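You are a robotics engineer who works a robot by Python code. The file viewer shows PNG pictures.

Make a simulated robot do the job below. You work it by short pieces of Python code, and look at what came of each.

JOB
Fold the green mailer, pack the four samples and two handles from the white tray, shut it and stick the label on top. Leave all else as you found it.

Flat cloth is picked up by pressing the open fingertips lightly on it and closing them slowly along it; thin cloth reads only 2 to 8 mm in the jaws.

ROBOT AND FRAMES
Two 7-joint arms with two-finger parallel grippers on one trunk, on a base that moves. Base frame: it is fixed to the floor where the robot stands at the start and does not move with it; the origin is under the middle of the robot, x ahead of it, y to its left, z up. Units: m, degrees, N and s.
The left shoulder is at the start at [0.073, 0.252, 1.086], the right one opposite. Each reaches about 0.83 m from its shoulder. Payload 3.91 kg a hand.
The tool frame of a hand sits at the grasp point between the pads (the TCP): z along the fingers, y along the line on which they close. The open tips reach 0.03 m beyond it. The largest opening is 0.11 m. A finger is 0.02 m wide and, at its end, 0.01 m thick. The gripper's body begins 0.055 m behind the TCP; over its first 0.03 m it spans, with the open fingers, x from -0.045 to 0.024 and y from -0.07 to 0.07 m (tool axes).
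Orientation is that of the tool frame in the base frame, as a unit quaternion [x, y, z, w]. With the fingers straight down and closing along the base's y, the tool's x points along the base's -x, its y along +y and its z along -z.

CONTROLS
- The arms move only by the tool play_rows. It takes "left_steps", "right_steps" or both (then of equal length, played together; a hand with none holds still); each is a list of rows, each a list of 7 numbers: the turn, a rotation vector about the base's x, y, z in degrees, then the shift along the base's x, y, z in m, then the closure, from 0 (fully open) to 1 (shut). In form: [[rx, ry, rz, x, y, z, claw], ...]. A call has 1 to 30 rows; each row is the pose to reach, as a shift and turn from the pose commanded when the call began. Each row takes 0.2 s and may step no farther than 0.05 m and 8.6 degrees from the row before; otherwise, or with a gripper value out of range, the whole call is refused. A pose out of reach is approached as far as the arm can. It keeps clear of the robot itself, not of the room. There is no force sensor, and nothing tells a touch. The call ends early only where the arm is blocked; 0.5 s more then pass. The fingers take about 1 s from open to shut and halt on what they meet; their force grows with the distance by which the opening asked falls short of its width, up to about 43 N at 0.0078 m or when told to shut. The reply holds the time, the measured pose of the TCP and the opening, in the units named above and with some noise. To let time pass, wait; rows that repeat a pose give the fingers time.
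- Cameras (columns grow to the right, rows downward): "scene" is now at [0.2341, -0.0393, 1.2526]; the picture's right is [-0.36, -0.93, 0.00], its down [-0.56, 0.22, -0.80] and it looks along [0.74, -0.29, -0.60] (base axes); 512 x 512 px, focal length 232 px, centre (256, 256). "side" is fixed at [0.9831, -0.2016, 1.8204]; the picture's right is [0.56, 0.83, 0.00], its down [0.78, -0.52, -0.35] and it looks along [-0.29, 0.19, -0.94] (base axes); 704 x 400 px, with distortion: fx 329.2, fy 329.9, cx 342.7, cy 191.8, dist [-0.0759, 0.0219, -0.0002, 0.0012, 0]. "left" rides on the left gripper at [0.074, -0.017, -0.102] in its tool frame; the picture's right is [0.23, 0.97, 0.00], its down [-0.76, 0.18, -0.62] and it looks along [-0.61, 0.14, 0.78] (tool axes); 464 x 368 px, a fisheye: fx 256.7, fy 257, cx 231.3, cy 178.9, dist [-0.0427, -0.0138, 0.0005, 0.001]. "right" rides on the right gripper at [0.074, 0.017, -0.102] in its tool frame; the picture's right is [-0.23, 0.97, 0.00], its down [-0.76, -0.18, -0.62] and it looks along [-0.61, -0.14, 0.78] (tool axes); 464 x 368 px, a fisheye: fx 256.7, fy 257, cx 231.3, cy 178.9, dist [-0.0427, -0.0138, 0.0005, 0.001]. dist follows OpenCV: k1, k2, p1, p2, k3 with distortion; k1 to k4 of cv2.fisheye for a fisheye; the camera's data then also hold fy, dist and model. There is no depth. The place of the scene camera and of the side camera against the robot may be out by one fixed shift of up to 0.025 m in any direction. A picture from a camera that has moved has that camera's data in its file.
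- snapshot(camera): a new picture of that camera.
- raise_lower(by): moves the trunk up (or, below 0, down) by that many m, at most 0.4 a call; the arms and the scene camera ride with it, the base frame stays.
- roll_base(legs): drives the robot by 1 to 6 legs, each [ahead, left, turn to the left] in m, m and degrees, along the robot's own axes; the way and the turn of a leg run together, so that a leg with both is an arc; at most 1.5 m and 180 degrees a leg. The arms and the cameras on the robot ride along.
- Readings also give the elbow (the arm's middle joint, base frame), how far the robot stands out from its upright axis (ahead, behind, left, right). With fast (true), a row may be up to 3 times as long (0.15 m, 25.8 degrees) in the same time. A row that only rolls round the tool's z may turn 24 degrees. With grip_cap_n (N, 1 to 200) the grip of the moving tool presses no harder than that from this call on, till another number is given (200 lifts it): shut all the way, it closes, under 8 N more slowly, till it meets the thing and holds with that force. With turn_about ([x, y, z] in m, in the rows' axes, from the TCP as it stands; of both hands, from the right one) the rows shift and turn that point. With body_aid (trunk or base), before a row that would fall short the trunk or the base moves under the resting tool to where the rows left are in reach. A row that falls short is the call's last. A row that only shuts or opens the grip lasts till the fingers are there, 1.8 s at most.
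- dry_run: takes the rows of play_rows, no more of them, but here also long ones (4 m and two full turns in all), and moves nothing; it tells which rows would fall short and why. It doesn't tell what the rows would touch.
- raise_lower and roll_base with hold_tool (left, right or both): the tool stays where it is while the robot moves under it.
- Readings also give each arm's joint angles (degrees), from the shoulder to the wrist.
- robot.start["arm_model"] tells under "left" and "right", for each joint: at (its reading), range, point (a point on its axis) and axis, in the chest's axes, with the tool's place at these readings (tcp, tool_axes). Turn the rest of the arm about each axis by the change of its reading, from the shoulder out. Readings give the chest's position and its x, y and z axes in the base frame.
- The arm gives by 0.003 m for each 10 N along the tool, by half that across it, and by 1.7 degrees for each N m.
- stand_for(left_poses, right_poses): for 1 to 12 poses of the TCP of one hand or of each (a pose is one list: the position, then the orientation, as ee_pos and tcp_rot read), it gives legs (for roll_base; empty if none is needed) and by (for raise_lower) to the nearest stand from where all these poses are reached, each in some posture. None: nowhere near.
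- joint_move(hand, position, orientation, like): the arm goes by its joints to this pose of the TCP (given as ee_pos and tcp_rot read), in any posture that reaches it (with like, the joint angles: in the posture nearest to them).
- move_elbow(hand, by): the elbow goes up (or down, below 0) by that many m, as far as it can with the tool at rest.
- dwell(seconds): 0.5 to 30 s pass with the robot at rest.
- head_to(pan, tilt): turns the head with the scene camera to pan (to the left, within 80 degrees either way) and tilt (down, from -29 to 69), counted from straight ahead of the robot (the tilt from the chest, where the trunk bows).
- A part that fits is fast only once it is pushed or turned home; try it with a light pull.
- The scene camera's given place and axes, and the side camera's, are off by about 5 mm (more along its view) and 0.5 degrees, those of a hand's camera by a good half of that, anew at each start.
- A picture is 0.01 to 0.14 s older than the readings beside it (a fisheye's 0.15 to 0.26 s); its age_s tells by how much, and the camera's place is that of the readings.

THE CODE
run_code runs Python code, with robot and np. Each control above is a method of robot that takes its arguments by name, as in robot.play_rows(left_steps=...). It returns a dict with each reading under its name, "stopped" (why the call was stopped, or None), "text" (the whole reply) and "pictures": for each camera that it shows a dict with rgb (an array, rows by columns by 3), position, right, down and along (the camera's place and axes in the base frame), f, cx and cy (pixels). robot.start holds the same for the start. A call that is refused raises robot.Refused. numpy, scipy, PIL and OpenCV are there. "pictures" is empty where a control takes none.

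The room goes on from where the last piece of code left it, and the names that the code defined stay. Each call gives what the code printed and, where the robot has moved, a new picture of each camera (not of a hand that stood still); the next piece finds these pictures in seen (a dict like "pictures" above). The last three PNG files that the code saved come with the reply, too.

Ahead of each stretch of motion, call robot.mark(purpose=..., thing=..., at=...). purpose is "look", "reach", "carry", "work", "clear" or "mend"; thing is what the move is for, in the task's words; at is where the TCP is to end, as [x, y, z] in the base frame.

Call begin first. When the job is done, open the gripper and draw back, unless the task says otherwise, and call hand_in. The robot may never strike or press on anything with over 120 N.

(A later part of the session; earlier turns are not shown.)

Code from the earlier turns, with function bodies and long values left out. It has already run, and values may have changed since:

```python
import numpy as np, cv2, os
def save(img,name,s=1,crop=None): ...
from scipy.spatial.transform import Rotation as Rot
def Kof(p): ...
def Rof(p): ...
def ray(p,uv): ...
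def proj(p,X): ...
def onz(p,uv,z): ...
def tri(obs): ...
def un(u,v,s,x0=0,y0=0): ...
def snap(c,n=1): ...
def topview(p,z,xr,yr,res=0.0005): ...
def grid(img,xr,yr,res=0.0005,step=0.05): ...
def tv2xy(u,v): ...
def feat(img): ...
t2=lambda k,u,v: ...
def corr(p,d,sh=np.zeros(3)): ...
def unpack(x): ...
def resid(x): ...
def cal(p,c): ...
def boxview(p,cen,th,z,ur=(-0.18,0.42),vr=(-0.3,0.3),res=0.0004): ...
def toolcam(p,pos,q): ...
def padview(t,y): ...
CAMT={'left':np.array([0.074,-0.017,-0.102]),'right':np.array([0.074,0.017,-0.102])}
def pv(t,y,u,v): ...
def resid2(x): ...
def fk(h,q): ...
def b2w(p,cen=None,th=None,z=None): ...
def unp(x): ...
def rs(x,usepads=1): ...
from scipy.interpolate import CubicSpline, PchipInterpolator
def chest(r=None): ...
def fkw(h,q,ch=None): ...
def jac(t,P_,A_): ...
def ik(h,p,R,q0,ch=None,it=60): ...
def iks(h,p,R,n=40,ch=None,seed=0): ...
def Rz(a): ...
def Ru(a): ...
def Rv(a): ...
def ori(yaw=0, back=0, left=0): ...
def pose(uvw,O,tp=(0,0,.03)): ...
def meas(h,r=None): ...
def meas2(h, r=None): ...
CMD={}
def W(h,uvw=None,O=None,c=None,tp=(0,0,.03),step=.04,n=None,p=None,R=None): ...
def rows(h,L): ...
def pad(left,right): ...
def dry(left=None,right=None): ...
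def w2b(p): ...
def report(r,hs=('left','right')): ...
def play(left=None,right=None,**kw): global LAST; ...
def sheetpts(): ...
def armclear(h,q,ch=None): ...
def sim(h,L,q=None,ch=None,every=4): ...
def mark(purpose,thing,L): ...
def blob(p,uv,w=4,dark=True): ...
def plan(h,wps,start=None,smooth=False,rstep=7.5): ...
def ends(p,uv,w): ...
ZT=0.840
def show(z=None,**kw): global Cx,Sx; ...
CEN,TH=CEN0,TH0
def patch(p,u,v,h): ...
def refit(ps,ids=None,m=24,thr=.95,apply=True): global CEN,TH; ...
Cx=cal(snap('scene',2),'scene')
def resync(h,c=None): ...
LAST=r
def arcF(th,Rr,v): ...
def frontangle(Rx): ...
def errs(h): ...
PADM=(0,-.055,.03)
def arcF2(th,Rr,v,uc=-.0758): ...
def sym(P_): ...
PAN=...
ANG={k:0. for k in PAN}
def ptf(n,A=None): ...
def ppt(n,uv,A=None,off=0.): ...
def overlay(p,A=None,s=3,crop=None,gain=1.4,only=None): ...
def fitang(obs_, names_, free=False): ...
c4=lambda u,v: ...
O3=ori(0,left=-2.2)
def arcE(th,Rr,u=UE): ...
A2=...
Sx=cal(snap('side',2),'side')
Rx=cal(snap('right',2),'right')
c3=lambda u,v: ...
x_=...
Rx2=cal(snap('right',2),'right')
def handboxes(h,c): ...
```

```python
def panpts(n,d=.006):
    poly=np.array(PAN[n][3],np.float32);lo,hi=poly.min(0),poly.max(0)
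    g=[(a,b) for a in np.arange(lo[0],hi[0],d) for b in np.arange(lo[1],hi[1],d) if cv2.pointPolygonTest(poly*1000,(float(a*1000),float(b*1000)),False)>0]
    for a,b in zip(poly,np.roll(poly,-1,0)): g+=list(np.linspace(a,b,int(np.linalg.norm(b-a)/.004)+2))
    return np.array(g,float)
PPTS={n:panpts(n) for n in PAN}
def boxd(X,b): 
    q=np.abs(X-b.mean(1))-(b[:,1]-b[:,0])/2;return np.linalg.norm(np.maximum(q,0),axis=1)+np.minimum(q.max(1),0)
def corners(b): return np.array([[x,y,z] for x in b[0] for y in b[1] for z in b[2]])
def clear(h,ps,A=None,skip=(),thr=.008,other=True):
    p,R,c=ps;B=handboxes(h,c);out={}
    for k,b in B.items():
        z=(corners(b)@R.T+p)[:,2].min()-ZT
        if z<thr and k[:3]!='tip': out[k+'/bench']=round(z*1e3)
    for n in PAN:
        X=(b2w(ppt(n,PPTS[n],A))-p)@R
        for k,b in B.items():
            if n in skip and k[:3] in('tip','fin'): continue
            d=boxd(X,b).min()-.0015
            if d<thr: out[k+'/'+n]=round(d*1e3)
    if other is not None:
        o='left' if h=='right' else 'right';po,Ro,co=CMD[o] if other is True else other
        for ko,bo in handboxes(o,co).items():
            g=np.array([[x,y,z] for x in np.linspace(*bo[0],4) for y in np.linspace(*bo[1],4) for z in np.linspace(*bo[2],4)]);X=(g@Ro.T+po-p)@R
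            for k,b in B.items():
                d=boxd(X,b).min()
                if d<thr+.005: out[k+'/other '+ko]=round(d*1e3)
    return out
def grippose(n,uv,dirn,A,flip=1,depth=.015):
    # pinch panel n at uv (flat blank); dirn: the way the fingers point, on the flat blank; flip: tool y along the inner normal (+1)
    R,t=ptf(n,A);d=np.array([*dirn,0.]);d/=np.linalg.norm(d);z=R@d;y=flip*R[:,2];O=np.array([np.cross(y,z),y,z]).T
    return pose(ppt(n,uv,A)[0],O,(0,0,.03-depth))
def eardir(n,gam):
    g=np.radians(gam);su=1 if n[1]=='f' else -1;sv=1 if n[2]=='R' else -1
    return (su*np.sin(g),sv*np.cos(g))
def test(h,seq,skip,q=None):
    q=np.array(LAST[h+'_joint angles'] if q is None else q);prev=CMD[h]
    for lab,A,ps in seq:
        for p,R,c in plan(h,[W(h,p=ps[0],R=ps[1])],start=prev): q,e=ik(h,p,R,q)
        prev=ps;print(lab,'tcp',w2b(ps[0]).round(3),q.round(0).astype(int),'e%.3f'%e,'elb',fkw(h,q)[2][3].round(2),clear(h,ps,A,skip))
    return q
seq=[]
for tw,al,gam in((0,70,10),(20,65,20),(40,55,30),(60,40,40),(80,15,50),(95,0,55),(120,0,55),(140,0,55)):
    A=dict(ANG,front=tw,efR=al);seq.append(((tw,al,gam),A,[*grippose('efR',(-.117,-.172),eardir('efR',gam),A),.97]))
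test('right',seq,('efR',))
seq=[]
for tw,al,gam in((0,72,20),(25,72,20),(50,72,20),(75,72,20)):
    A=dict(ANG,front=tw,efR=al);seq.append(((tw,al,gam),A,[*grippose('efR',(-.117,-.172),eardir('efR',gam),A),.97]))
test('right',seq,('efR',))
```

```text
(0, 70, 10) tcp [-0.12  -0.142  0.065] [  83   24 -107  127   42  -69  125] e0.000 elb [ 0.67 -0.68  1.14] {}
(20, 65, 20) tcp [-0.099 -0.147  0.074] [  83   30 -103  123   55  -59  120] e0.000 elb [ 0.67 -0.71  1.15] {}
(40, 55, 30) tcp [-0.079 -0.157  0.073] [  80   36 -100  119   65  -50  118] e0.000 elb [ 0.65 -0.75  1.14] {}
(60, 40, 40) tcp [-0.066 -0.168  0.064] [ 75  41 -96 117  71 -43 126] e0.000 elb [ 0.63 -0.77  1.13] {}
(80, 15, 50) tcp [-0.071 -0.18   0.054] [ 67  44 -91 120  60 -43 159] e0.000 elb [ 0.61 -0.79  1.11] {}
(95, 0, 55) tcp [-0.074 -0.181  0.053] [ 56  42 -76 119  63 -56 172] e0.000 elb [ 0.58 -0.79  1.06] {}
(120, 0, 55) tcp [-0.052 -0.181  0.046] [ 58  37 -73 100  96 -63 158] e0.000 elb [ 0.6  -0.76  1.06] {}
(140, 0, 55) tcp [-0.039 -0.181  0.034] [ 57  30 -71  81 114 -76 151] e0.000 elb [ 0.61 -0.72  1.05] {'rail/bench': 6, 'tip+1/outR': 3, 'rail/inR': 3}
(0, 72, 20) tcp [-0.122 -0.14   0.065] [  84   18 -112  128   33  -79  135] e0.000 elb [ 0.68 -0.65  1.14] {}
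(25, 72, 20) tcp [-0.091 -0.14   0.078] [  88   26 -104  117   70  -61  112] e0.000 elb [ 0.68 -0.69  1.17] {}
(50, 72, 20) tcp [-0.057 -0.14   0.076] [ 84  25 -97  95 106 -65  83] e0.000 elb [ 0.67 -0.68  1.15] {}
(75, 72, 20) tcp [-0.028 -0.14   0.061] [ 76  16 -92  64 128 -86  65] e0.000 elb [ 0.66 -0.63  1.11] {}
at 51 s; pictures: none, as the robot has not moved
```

```python
GP=(-.122,-.166)
def earseq(n,wall,keys,gp,c=.97,flip=1,depth=.016,dens=1):
    out=[]
    for tw,al,gam in keys:
        A=dict(ANG);A[wall]=tw;A[n]=al;out.append(((round(tw),round(al),round(gam)),A,[*grippose(n,gp,eardir(n,gam),A,flip,depth),c]))
    return out
for keys in ([(0,70,15),(25,68,15),(50,60,18),(70,42,24),(88,18,32),(100,3,42),(120,0,52),(140,0,58)],
             [(0,70,15),(25,68,20),(50,60,28),(70,45,35),(85,28,42),(92,10,46),(100,3,48),(120,0,54),(140,0,60),(145,0,62)]):
    test('right',earseq('efR','front',keys,GP),('efR',));print()
```

```text
(0, 70, 15) tcp [-0.126 -0.14   0.058] [  82   21 -110  128   35  -74  131] e0.000 elb [ 0.67 -0.66  1.14] {}
(25, 68, 15) tcp [-0.097 -0.142  0.072] [  86   28 -104  117   73  -55  108] e0.000 elb [ 0.67 -0.7   1.16] {}
(50, 60, 18) tcp [-0.069 -0.149  0.072] [ 80  32 -97 102 105 -54  85] e0.000 elb [ 0.66 -0.73  1.14] {}
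(70, 42, 24) tcp [-0.057 -0.163  0.062] [ 71  39 -91  99 117 -47  85] e0.000 elb [ 0.63 -0.76  1.11] {}
(88, 18, 32) tcp [-0.062 -0.175  0.054] [ 69  45 -95 107 115 -29 109] e0.000 elb [ 0.61 -0.8   1.11] {}
(100, 3, 42) tcp [-0.066 -0.176  0.054] [  84   43 -113  113   94  -18  156] e0.000 elb [ 0.64 -0.78  1.16] {}
(120, 0, 52) tcp [-0.05  -0.175  0.049] [  83   37 -107  100  120  -40  148] e0.000 elb [ 0.65 -0.75  1.15] {}
(140, 0, 58) tcp [-0.035 -0.173  0.037] [  78   29 -102   79  137  -64  141] e0.000 elb [ 0.66 -0.71  1.12] {'tip+1/outR': 6}

(0, 70, 15) tcp [-0.126 -0.14   0.058] [  82   21 -110  128   35  -74  131] e0.000 elb [ 0.67 -0.66  1.14] {}
(25, 68, 20) tcp [-0.099 -0.142  0.073] [  86   28 -104  119   65  -58  115] e0.000 elb [ 0.67 -0.7   1.16] {}
(50, 60, 28) tcp [-0.071 -0.149  0.073] [ 83  33 -99 109  90 -52 101] e0.000 elb [ 0.66 -0.72  1.15] {}
(70, 45, 35) tcp [-0.057 -0.16   0.065] [ 76  37 -95 104 102 -47 101] e0.000 elb [ 0.64 -0.75  1.13] {}
(85, 28, 42) tcp [-0.056 -0.17   0.057] [ 74  41 -96 107 101 -40 119] e0.000 elb [ 0.63 -0.77  1.13] {}
(92, 10, 46) tcp [-0.066 -0.175  0.055] [  76   44 -101  115   81  -31  155] e0.000 elb [ 0.63 -0.79  1.13] {}
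(100, 3, 48) tcp [-0.066 -0.175  0.055] [  76   43 -100  114   83  -33  164] e0.000 elb [ 0.63 -0.78  1.13] {}
(120, 0, 54) tcp [-0.05  -0.174  0.049] [ 76  38 -97 100 111 -48 153] e0.000 elb [ 0.64 -0.76  1.13] {}
(140, 0, 60) tcp [-0.035 -0.173  0.038] [ 73  28 -94  78 129 -69 145] e0.000 elb [ 0.65 -0.71  1.1 ] {'tip+1/outR': 6}
(145, 0, 62) tcp [-0.032 -0.173  0.034] [ 73  25 -94  71 133 -75 144] e0.000 elb [ 0.65 -0.69  1.1 ] {'rail/bench': 3, 'tip+1/outR': 4, 'rail/outR': 7, 'rail/spR': 4, 'rail/inR': 1, 'body/inR': 6}
at 51 s; pictures: none, as the robot has not moved
```

```python
A0=dict(ANG,front=0,efR=70)
pg,Rg=grippose('efR',GP,eardir('efR',15),A0,1,.016);Og=Rz(-np.degrees(TH))@Rg
ut=w2b(pg+Rg@[0,0,.03]);print(ut)
c6=1-.06/.11;T6=(0,-.03,.03)
A1=plan('right',[W('right',(ut[0]-.004,-.200,.042),ori(0,left=-12,back=8),c=c6,tp=T6,step=.02),W('right',(ut[0]+.003,-.186,.013),Og,tp=T6,step=.016),W('right',(ut[0]+.003,-.177,.013),Og,tp=T6,step=.009),
  W('right',(ut[0]+.002,-.168,.021),Og,tp=T6,n=1),W('right',(ut[0],-.158,.026),Og,tp=T6,n=1),W('right',p=pg,R=Rg,c=.8,n=2),W('right',p=pg,R=Rg,c=1,n=1)])
for ps in A1: print(w2b(ps[0]+ps[1]@[0,-.055*(1-ps[2]),.03]).round(3),round(ps[2],2),clear('right',ps,thr=.004))
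dry(right=A1)
```

```text
[-0.1179 -0.1298  0.0311]
[-0.112 -0.187  0.053] 0.15 {}
[-0.117 -0.193  0.047] 0.3 {}
[-0.122 -0.2    0.042] 0.45 {}
[-0.118 -0.193  0.027] 0.45 {}
[-0.115 -0.186  0.013] 0.45 {}
[-0.115 -0.177  0.013] 0.45 {'tip-1/efR': -1, 'fing-1/efR': 0}
[-0.116 -0.168  0.021] 0.45 {'tip-1/efR': -5}
[-0.118 -0.158  0.026] 0.45 {'tip-1/efR': -5}
[-0.118 -0.149  0.027] 0.63 {'tip-1/efR': -1}
[-0.118 -0.14   0.027] 0.8 {'tip-1/efR': 3}
[-0.118 -0.13   0.031] 1.0 {}
dry 11 rows: every row is in reach
at 51 s; pictures: scene, side
```

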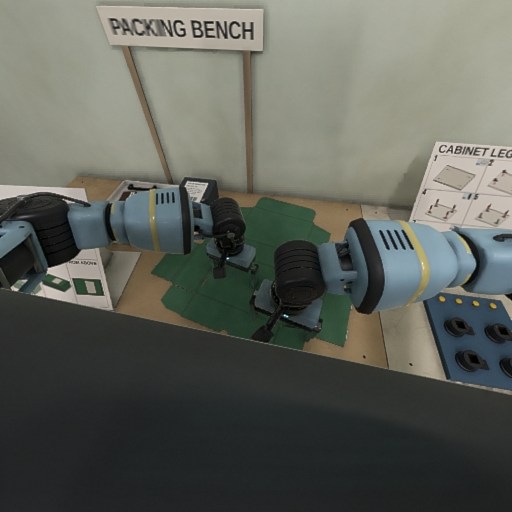

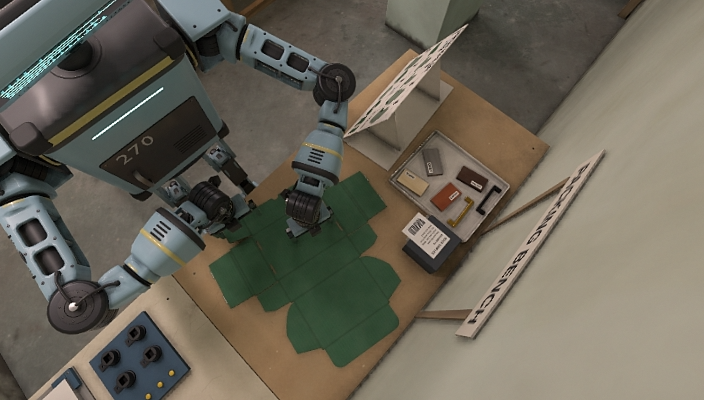

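```python
LL=plan('left',[W('left',p=CMD['left'][0]+[0,0,.0045],R=CMD['left'][1],n=3)])
mark('reach','front right ear of the green mailer',A1)
r=play(right=A1,left=LL)
errs('right');ANG['efR']=70
Rx=cal(snap('right',2),'right');save(overlay(Rx),'a.png')
```

```text
t 53.5 stopped None {"left joints allow a turn about the tool's z of": [40.0, -340.0], "right joints allow a turn about the tool's z of": [110.0, -360.0]}
left tip(box) [0.0048 0.0435 0.0026] err mm [ 1.5 -1.1  6.6] deg [-0.1 -0.2  0.7] grip 0.1096 q [  79   33  -92   94 -110   78 -129] elbow [0.52 0.08 1.13]
right tip(box) [-0.1177 -0.1295  0.0299] err mm [ 0.   0.4 -1.3] deg [-0.2 -0.3 -0. ] grip 0.0021 q [  80   22 -108  128   35  -75  129] elbow [ 0.67 -0.67  1.13]
right err mm [[0.0, 0.4, -1.3], [0.8, -0.6, -0.4], [0.2, 0.2, -0.3]] [ 0.3 -0.  -0.7] deg [[-0.2, -0.3, -0.0], [-0.3, -0.3, -0.0], [-0.1, -0.3, -0.0]]
at 54 s; pictures: scene, right, side, a.png
```

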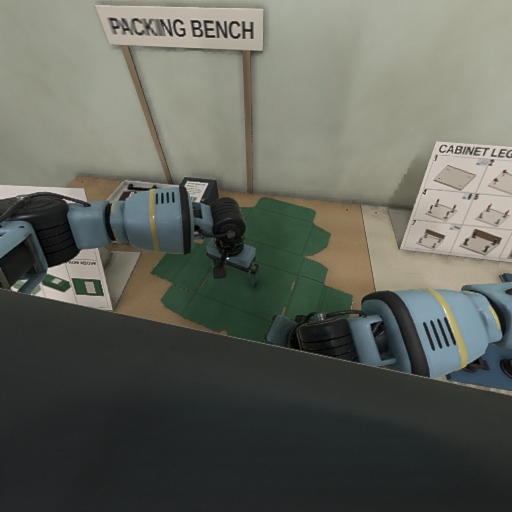

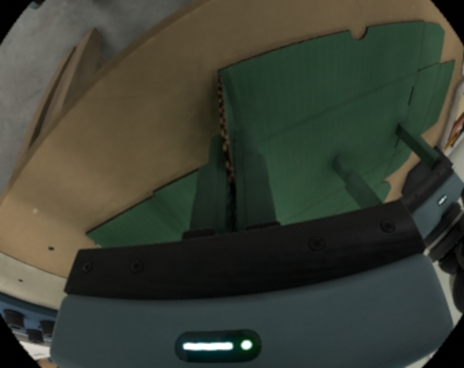

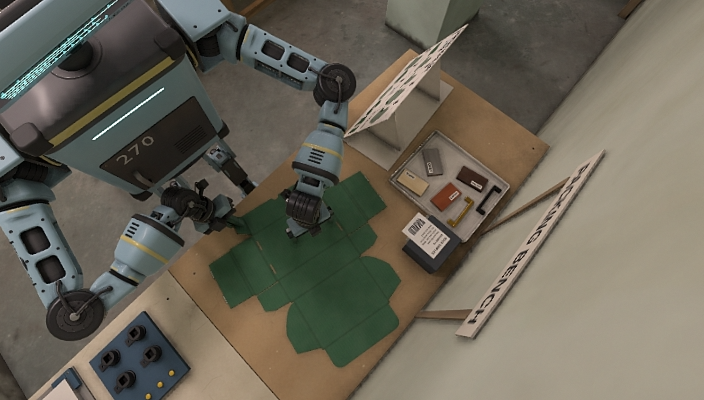

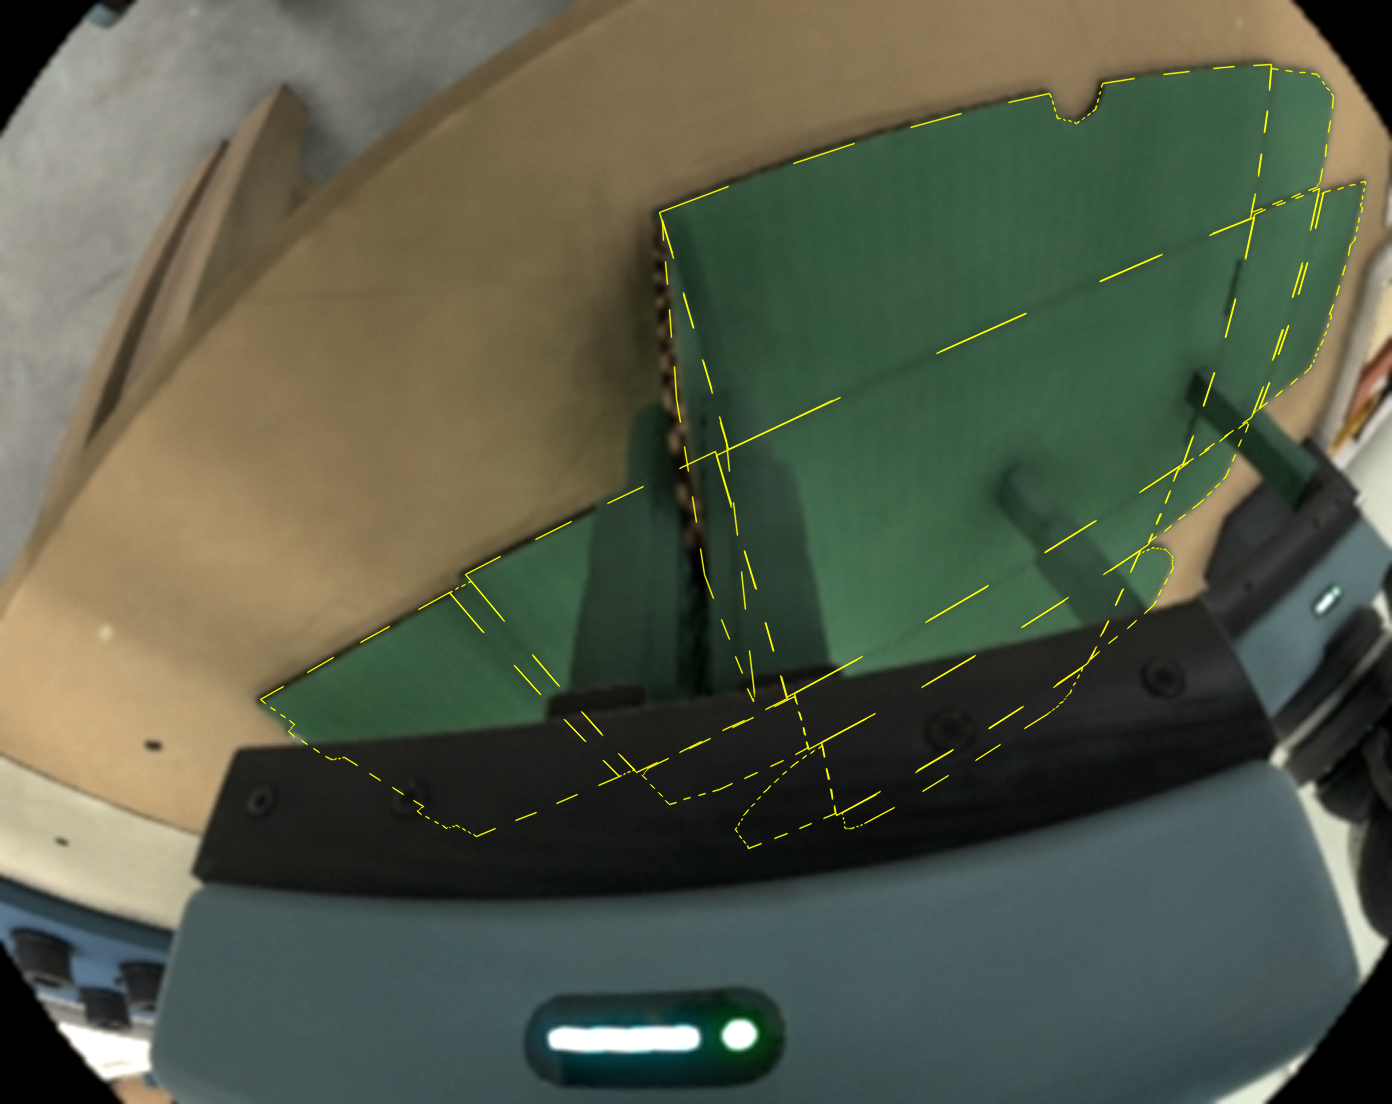

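```python
def dense(n,wall,keys,gp,c=1.,flip=1,depth=.016,rstep=7.):
    keys=np.array(keys,float);t=np.linspace(0,len(keys)-1,200);K=PchipInterpolator(np.arange(len(keys)),keys)(t)
    S_=earseq(n,wall,K,gp,c,flip,depth);d=[0]
    for a,b in zip(S_[:-1],S_[1:]): d.append(d[-1]+max(np.degrees(Rot.from_matrix(a[2][1]@b[2][1].T).magnitude())/rstep,np.linalg.norm(a[2][0]-b[2][0])/.02))
    m=int(np.ceil(d[-1]));idx=[int(np.argmin(np.abs(np.array(d)-x))) for x in np.linspace(0,d[-1],m+1)[1:]]
    return [S_[i] for i in idx]
keys=[(0,70,15),(25,68,15),(50,60,18),(70,42,24),(88,18,32),(100,3,42),(120,0,52),(140,0,58)]
SQ=dense('efR','front',keys,GP);print([s[0] for s in SQ])
dry(right=[s[2] for s in SQ])
k=[i for i,s in enumerate(SQ) if s[0][0]>=68][0]+1
A1=[s[2] for s in SQ[:k]];mark('work','front wall of the green mailer',A1)
r=play(right=A1);errs('right');ANG.update(SQ[k-1][1]);print(SQ[k-1][0])
Rx=cal(snap('right',2),'right');save(overlay(Rx),'a.png')
Sx=cal(snap('side',2),'side');refit([Sx],apply=False);save(overlay(Sx,s=5,crop=(190,150,420,370)),'b.png')
```

```text
[(7, 70, 15), (14, 69, 15), (21, 68, 15), (27, 68, 15), (35, 66, 16), (43, 63, 17), (49, 60, 18), (56, 56, 19), (62, 51, 21), (67, 45, 23), (72, 39, 25), (77, 34, 26), (81, 27, 28), (85, 22, 30), (89, 16, 33), (93, 11, 36), (96, 6, 39), (102, 3, 43), (108, 1, 46), (114, 0, 49), (120, 0, 52), (127, 0, 54), (133, 0, 56), (140, 0, 58)]
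dry 24 rows: every row is in reach
t 56.2 stopped None {"right joints allow a turn about the tool's z of": [110.0, -260.0]}
left tip(box) [0.0061 0.0425 0.003 ] err mm [ 2.6 -1.9  7. ] deg [-0.5 -0.6  1. ] grip 0.1095 q [  78   33  -91   94 -110   78 -129] elbow [0.52 0.08 1.14]
right tip(box) [-0.0721 -0.1444  0.0453] err mm [-1.8 -0.3  1.5] deg [ 1.8 -0.1  1.7] grip 0.0033 q [ 67  39 -87  98 118 -48  84] elbow [ 0.62 -0.76  1.1 ]
right err mm [[-1.8, -0.3, 1.5], [1.1, 0.2, 0.9], [-1.3, -1.0, -0.5]] [-0.7 -0.4  0.6] deg [[1.8, -0.1, 1.7], [1.7, 0.0, 1.9], [1.8, 0.0, 1.7]]
(72, 39, 25)
refit n 19 shift mm [ 2.6 -0.5] deg 0.58 med res 0.0003
at 56 s; pictures: scene, right, side, a.png, b.png
```

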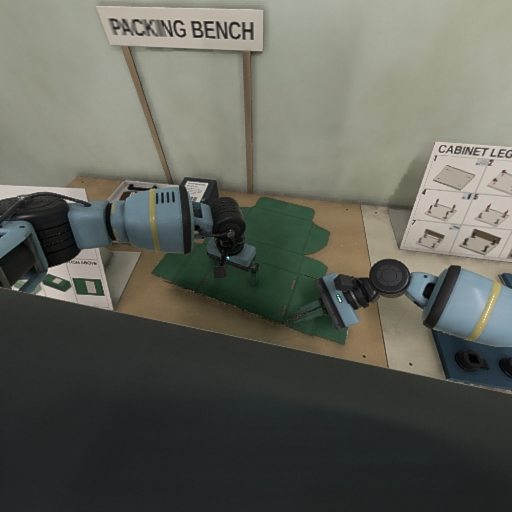

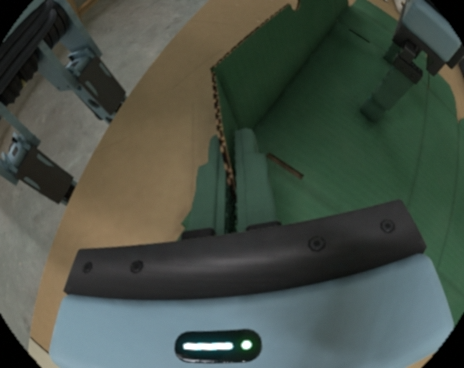

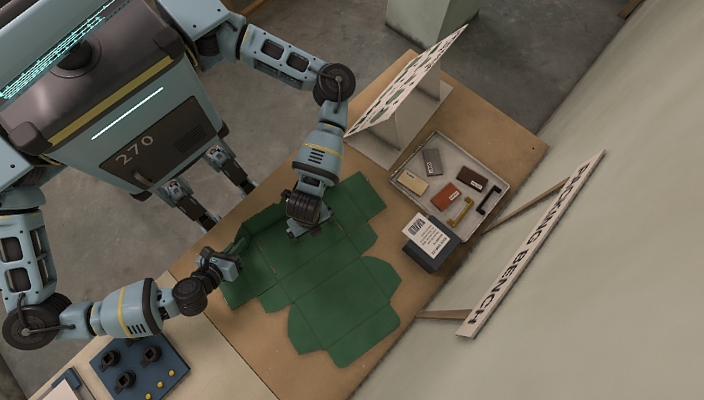

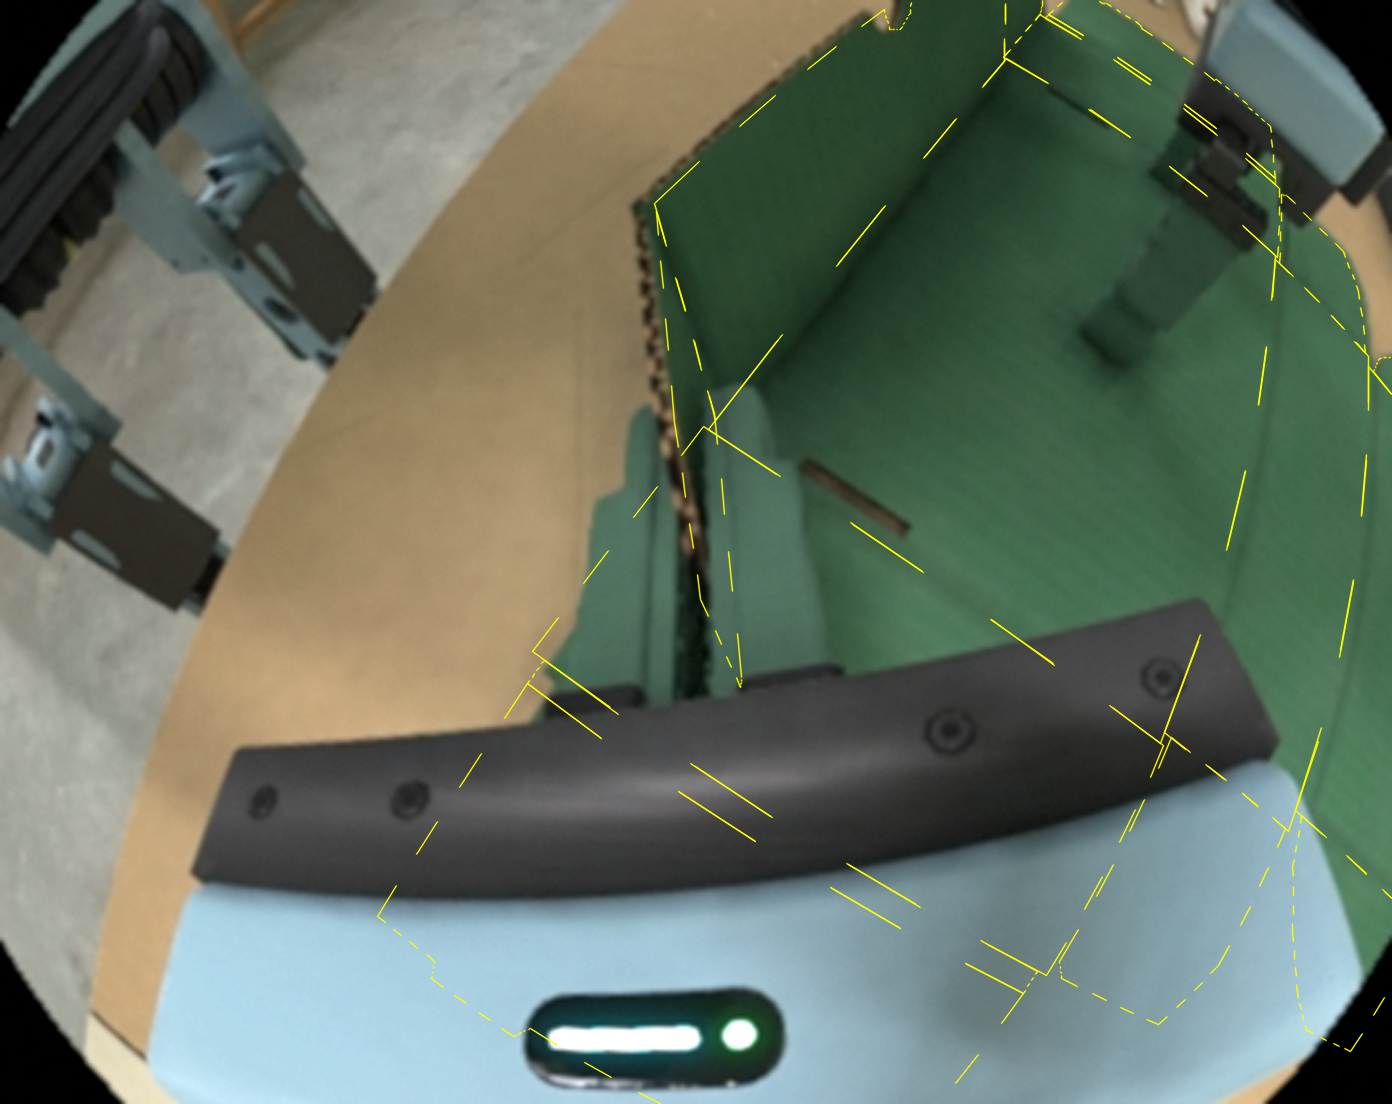

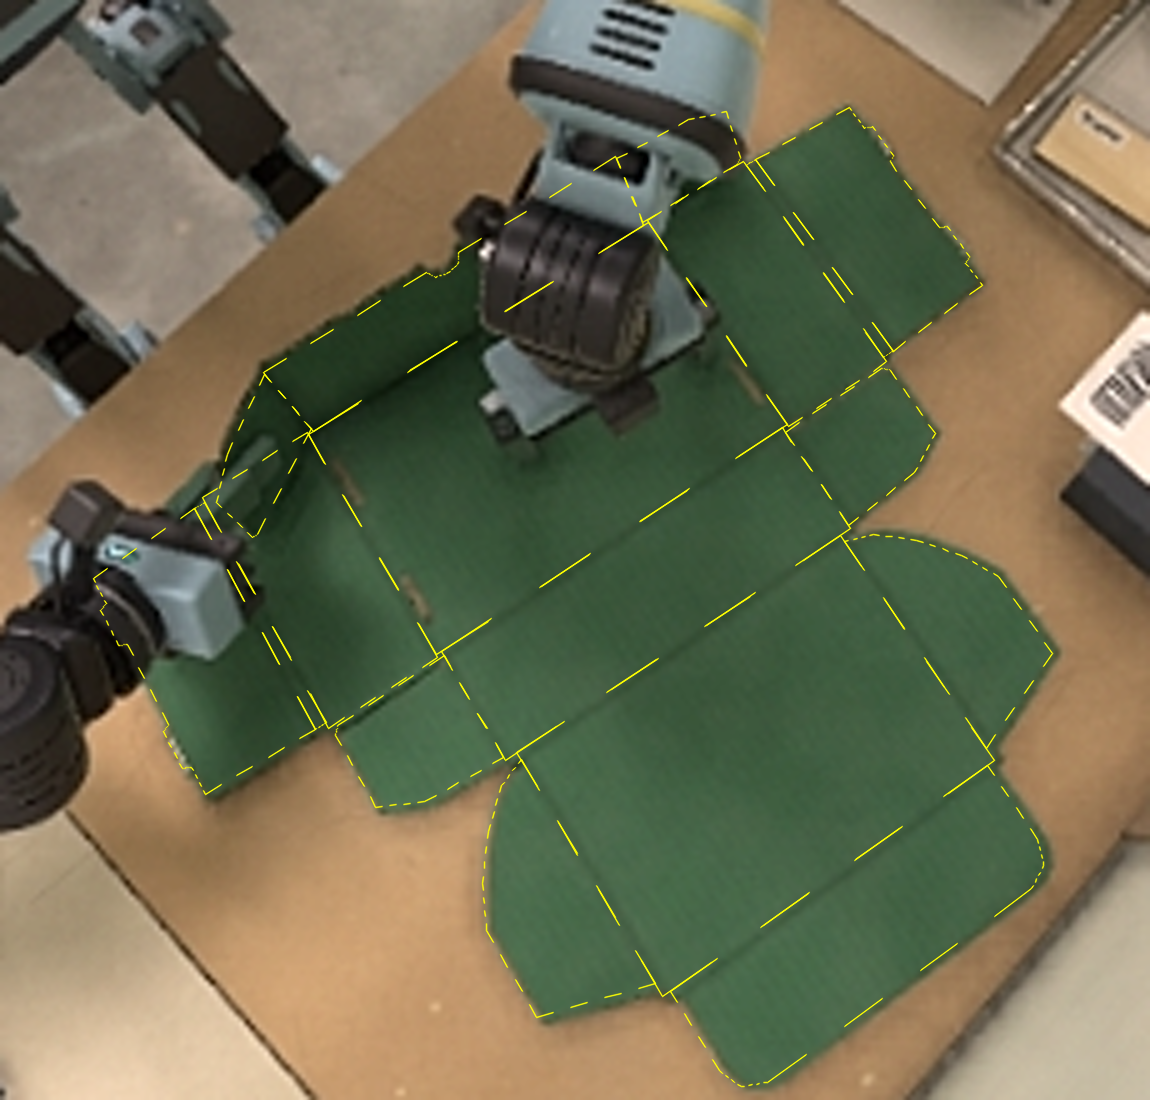

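```python
refit([Sx])
keys=[(72,39,25),(88,18,32),(100,3,42)]
SQ=dense('efR','front',keys,GP);print([s[0] for s in SQ])
A1=[s[2] for s in SQ];mark('work','front wall of the green mailer',A1)
r=play(right=A1,grip_cap_n=18);errs('right');ANG.update(SQ[-1][1])
Rx=cal(snap('right',2),'right');save(overlay(Rx),'a.png')
Sx=cal(snap('side',2),'side');refit([Sx],apply=False);save(overlay(Sx,s=5,crop=(190,150,420,370)),'b.png')
```

```text
refit n 19 shift mm [ 2.6 -0.5] deg 0.58 med res 0.0003
CEN [ 0.7129 -0.1953] -0.07685237296695653
[(76, 33, 26), (80, 28, 28), (84, 23, 30), (89, 17, 32), (93, 12, 35), (96, 7, 38), (100, 3, 42)]
t 58.4 stopped None {"right joints allow a turn about the tool's z of": [70.0, -320.0]}
left tip(box) [0.0038 0.0432 0.003 ] err mm [ 2.3 -1.6  7. ] deg [-0.6 -0.6  0.7] grip 0.11 q [  79   33  -91   94 -110   78 -130] elbow [0.52 0.07 1.13]
right tip(box) [-0.0707 -0.1552  0.0317] err mm [-0.2 -1.2 -2.4] deg [0.3 0.  0.3] grip 0.0025 q [  79   44 -107  112   96  -23  151] elbow [ 0.63 -0.79  1.14]
right err mm [[-0.2, -1.2, -2.4], [0.4, -0.8, -2.8], [0.8, -1.9, -1.5]] [ 0.3 -1.3 -2.2] deg [[0.3, 0.0, 0.3], [0.3, 0.1, 0.3], [0.3, 0.1, 0.3]]
refit n 19 shift mm [1.  0.8] deg 0.39 med res 0.0003
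at 58 s; pictures: scene, right, side, a.png, b.png
```

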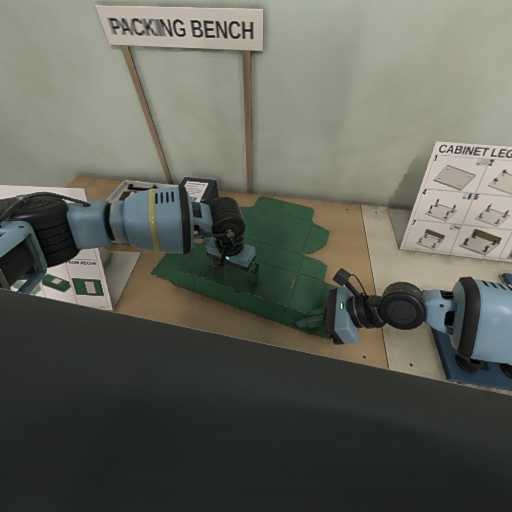

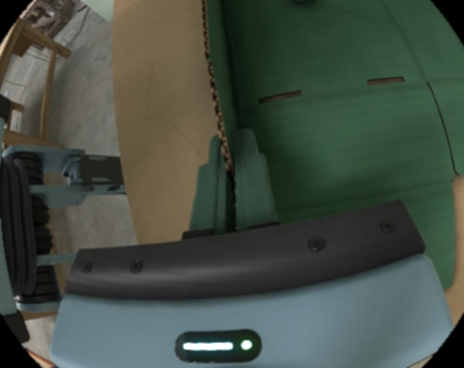

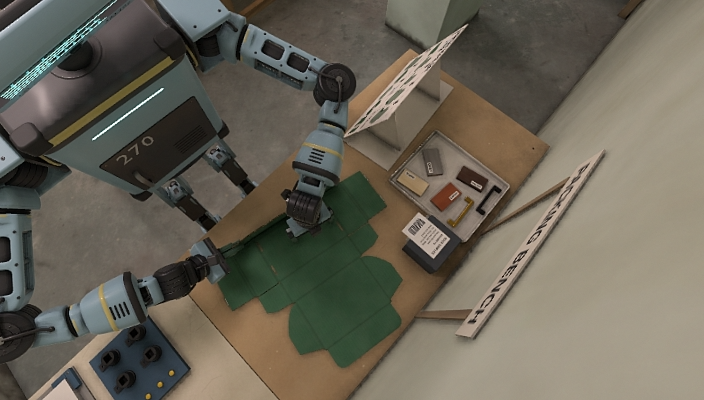

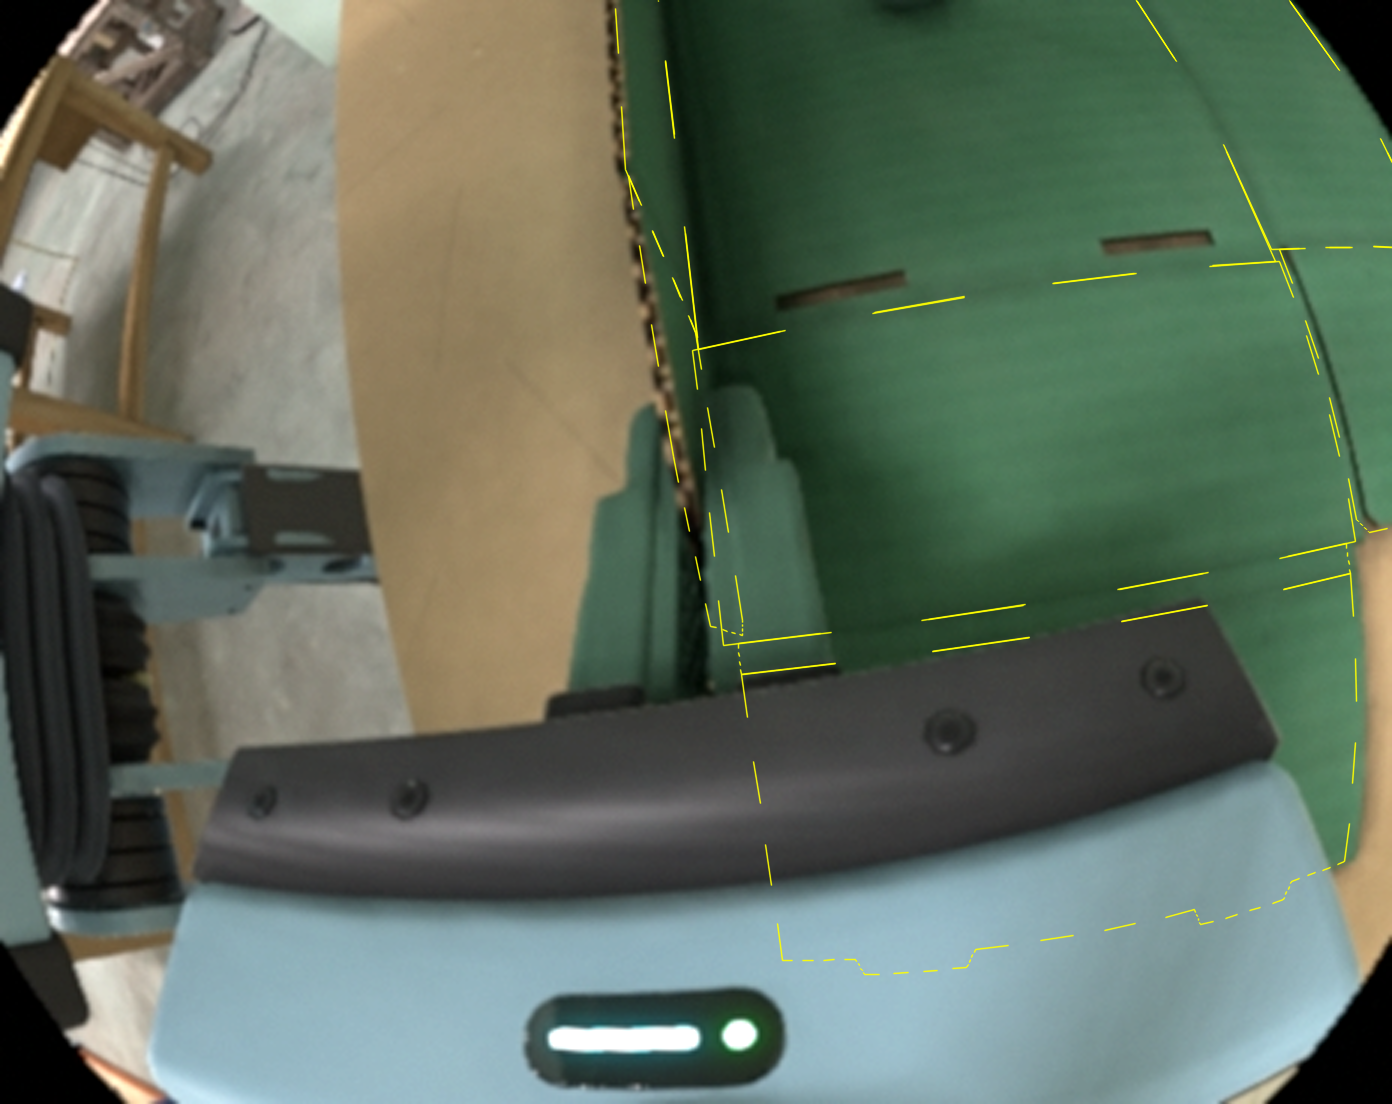

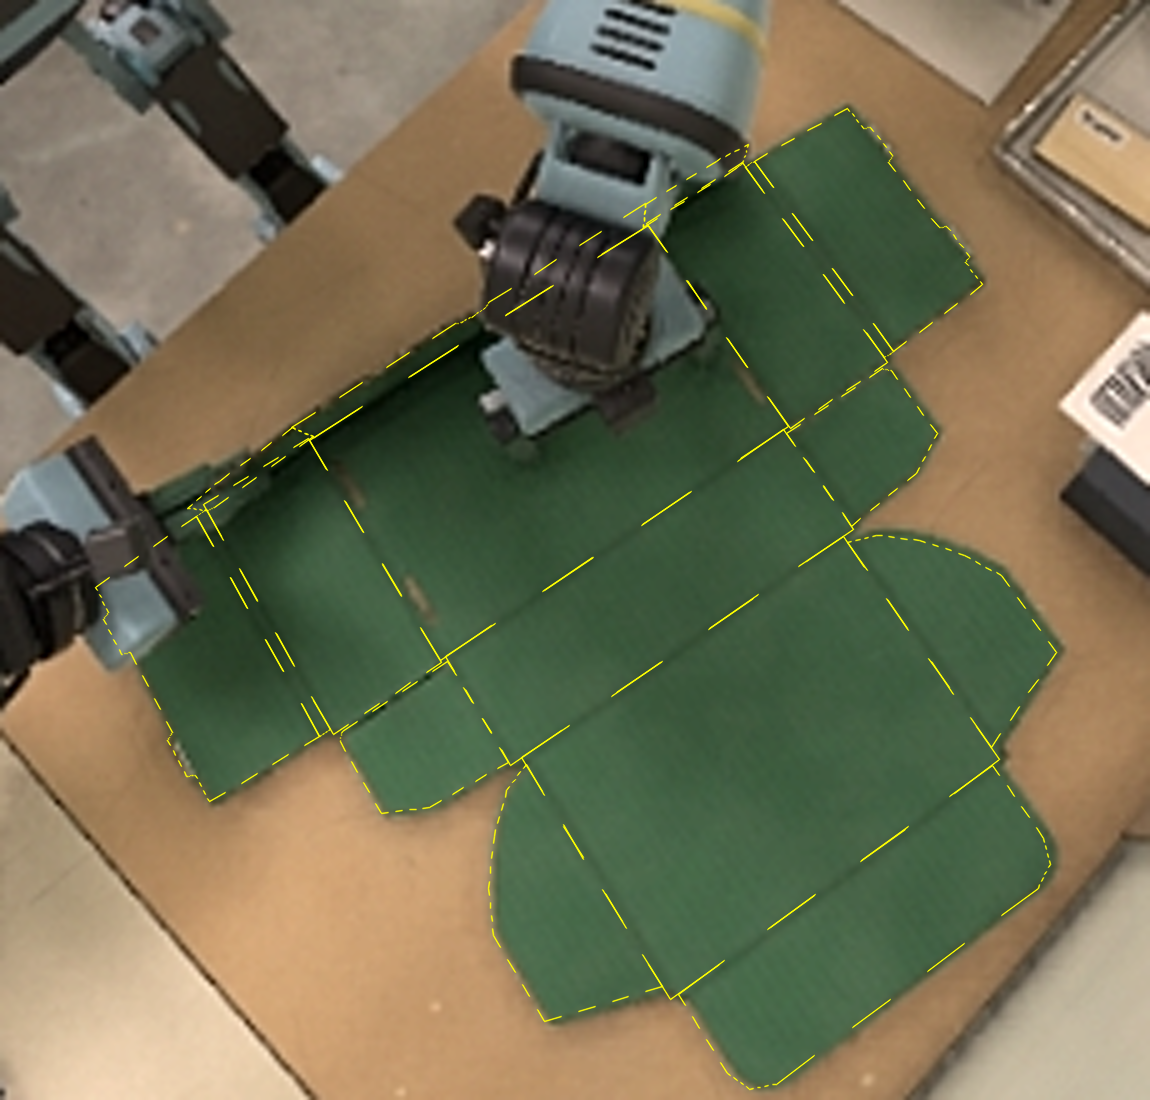

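```python
refit([Sx]);GP=(-.121,-.166)
SQ=dense('efR','front',[(100,3,42),(120,-1,52),(141,-1,58)],GP);print([s[0] for s in SQ],clear('right',SQ[-1][2],SQ[-1][1],('efR',)))
A1=[s[2] for s in SQ];mark('work','front wall of the green mailer',A1)
r=play(right=A1);errs('right');ANG.update(SQ[-1][1])
Rx=cal(snap('right',2),'right');save(overlay(Rx),'a.png')
Sx=cal(snap('side',2),'side');refit([Sx],apply=False);save(overlay(Sx,s=5,crop=(190,150,420,370)),'b.png')
```

```text
refit n 19 shift mm [1.  0.8] deg 0.39 med res 0.0003
CEN [ 0.7139 -0.1945] 0.3087356521855769
[(105, 1, 45), (111, 0, 48), (117, -1, 51), (123, -1, 53), (129, -1, 55), (135, -1, 57), (141, -1, 58)] {'tip+1/outR': 7, 'rail/inR': 7}
t 60.2 stopped None {"right joints allow a turn about the tool's z of": [40.0, -320.0]}
left tip(box) [0.0034 0.0424 0.0025] err mm [ 2.6 -1.8  6.5] deg [-0.4 -0.6  1. ] grip 0.1101 q [  79   33  -92   94 -110   78 -129] elbow [0.52 0.07 1.14]
right tip(box) [-0.0554 -0.161   0.0198] err mm [-0.4 -3.9 -0.5] deg [ 0.5 -1.1 -0.6] grip 0.0031 q [ 75  29 -97  77 134 -67 143] elbow [ 0.65 -0.71  1.11]
right err mm [[-0.4, -3.9, -0.5], [1.3, -4.0, -0.1], [2.0, -3.0, 0.9]] [ 1.  -3.6  0.1] deg [[0.5, -1.1, -0.6], [0.4, -1.0, -0.5], [0.6, -1.1, -0.6]]
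refit n 19 shift mm [2.7 1.4] deg 1.49 med res 0.0004
at 60 s; pictures: scene, right, side, a.png, b.png
```

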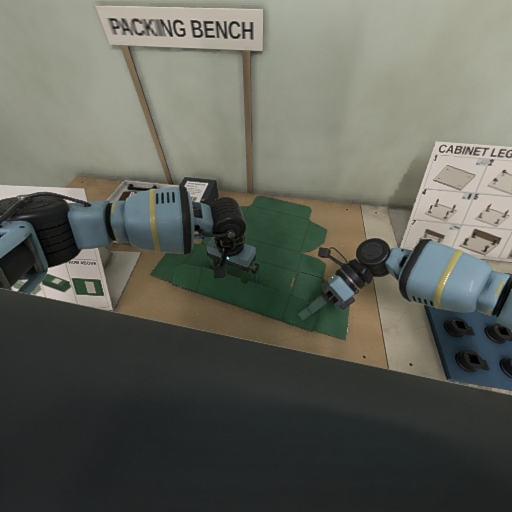

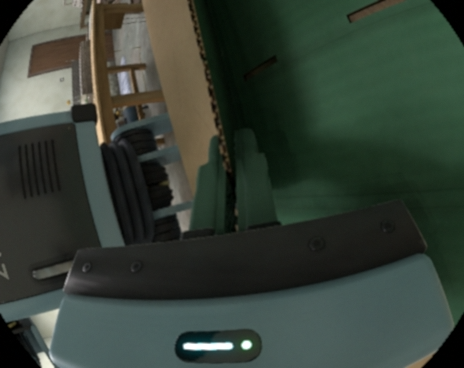

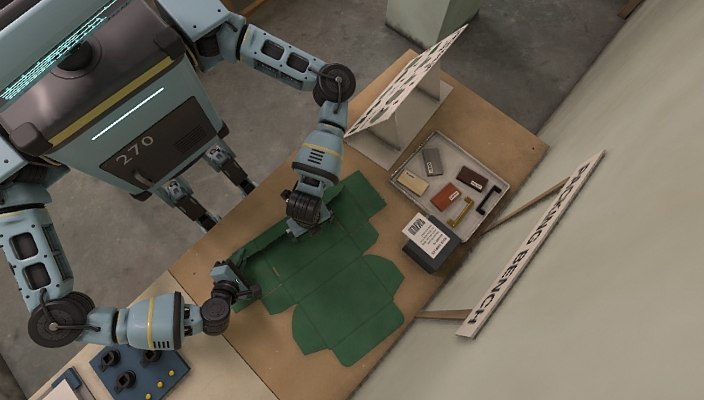

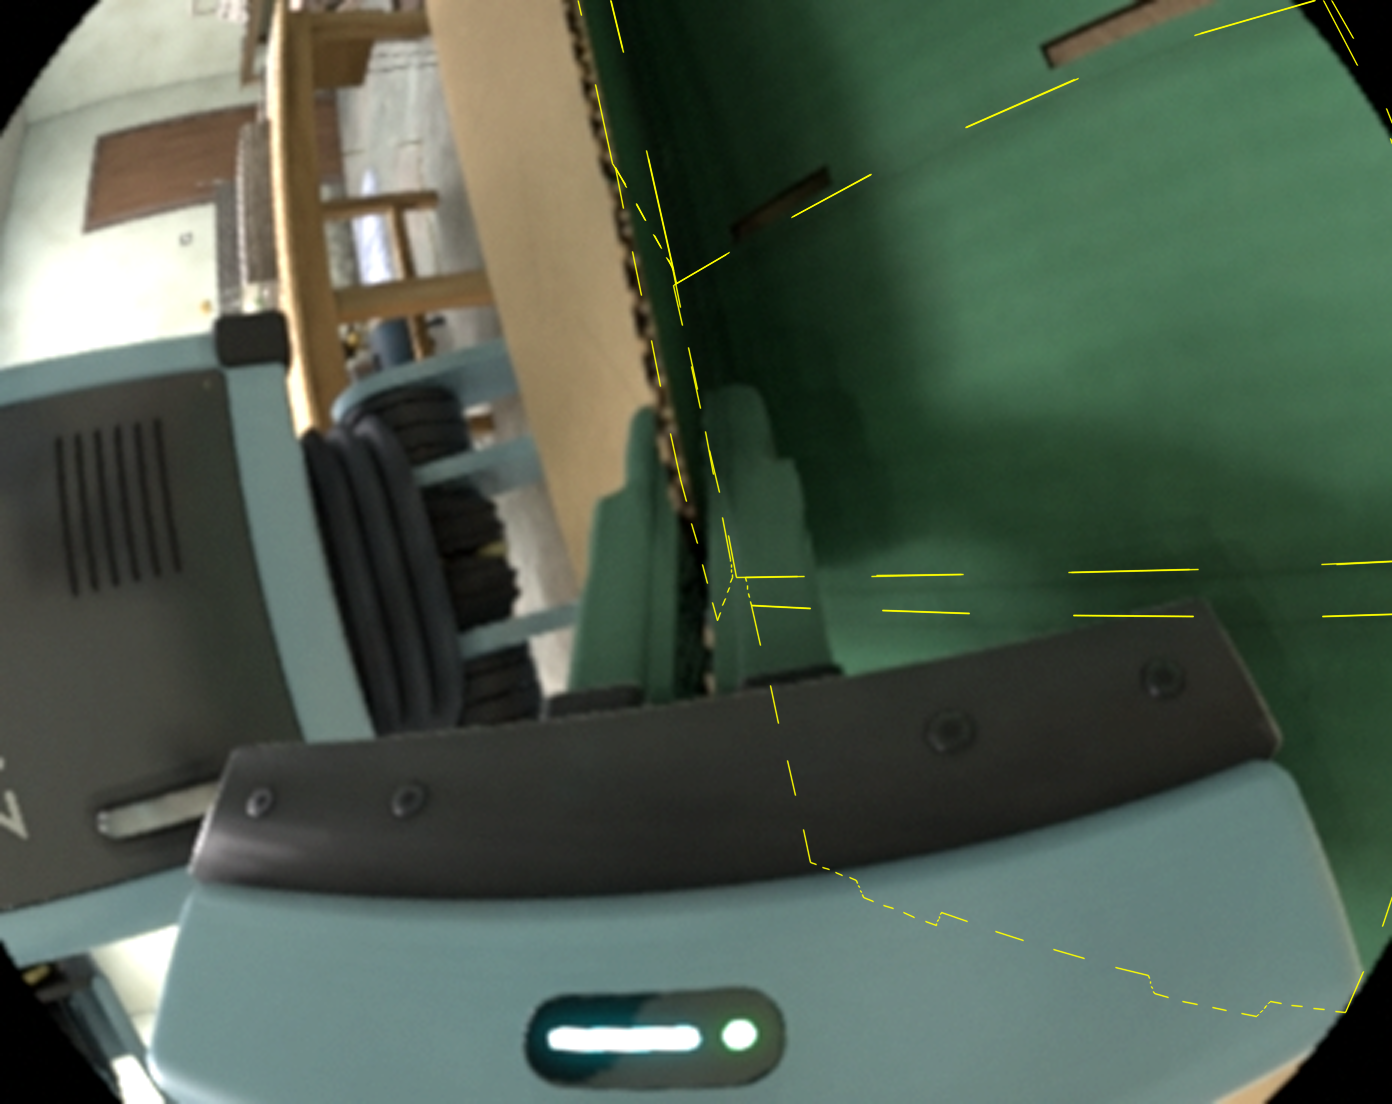

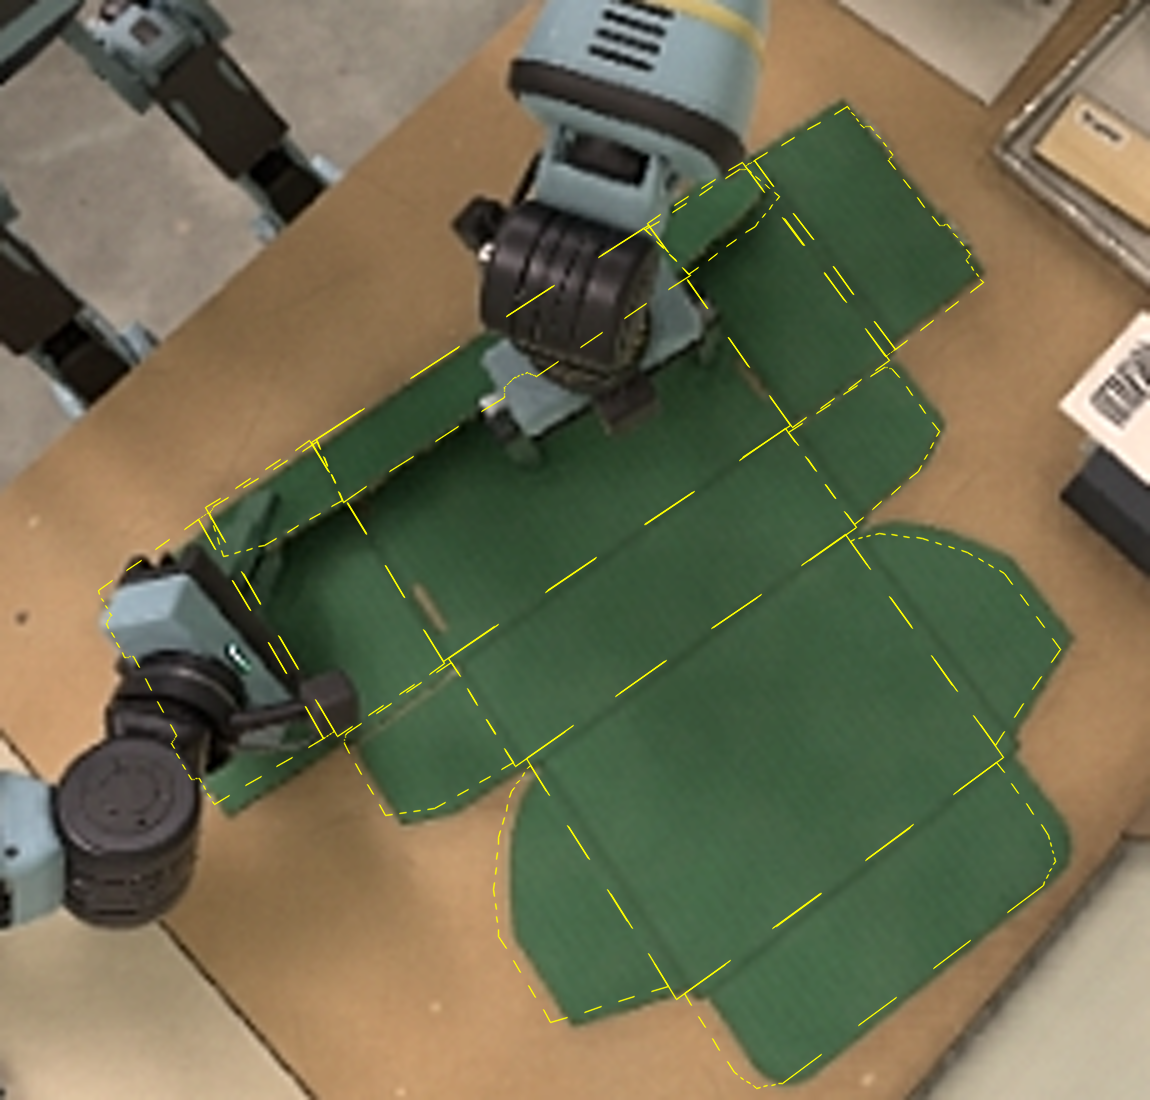

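```python
refit([Sx]);GP=(-.124,-.170)
SQ=dense('efR','front',[(136,0,58),(115,0,54),(92,0,50)],GP)
A1=[[s[2][0],s[2][1],c] for s,c in zip(SQ,np.linspace(.95,.45,len(SQ)))]
for s,ps in zip(SQ,A1): print(s[0],clear('right',ps,s[1],('efR',),thr=.004))
mark('clear','front wall of the green mailer',A1)
r=play(right=A1);errs('right');ANG.update(front=90,efR=20)
Rx=cal(snap('right',2),'right');save(overlay(Rx),'a.png')
Sx=cal(snap('side',2),'side');refit([Sx]);save(overlay(Sx,s=5,crop=(190,150,420,370)),'b.png')
Cx=cal(snap('scene',2),'scene');save(overlay(Cx,s=6,crop=(140,220,370,360)),'c.png')
```

```text
refit n 19 shift mm [2.7 1.4] deg 1.49 med res 0.0004
CEN [ 0.7166 -0.1931] 1.7973800083175075
(130, 0, 57) {}
(123, 0, 56) {}
(117, 0, 54) {}
(111, 0, 53) {}
(105, 0, 52) {}
(98, 0, 51) {}
(92, 0, 50) {}
Traceback (most recent call last):
  File "code55", line 7, in <module>
    r=play(right=A1);errs('right');ANG.update(front=90,efR=20)
  File "code18", line 50, in play
    r=robot.play_rows(**{h+'_steps':rows(h,L[a:b]) for h,L in d.items()},**kw);LAST=r
Refused: row 1 steps farther than a row can; nothing moved
at 60 s; pictures: scene, side
```

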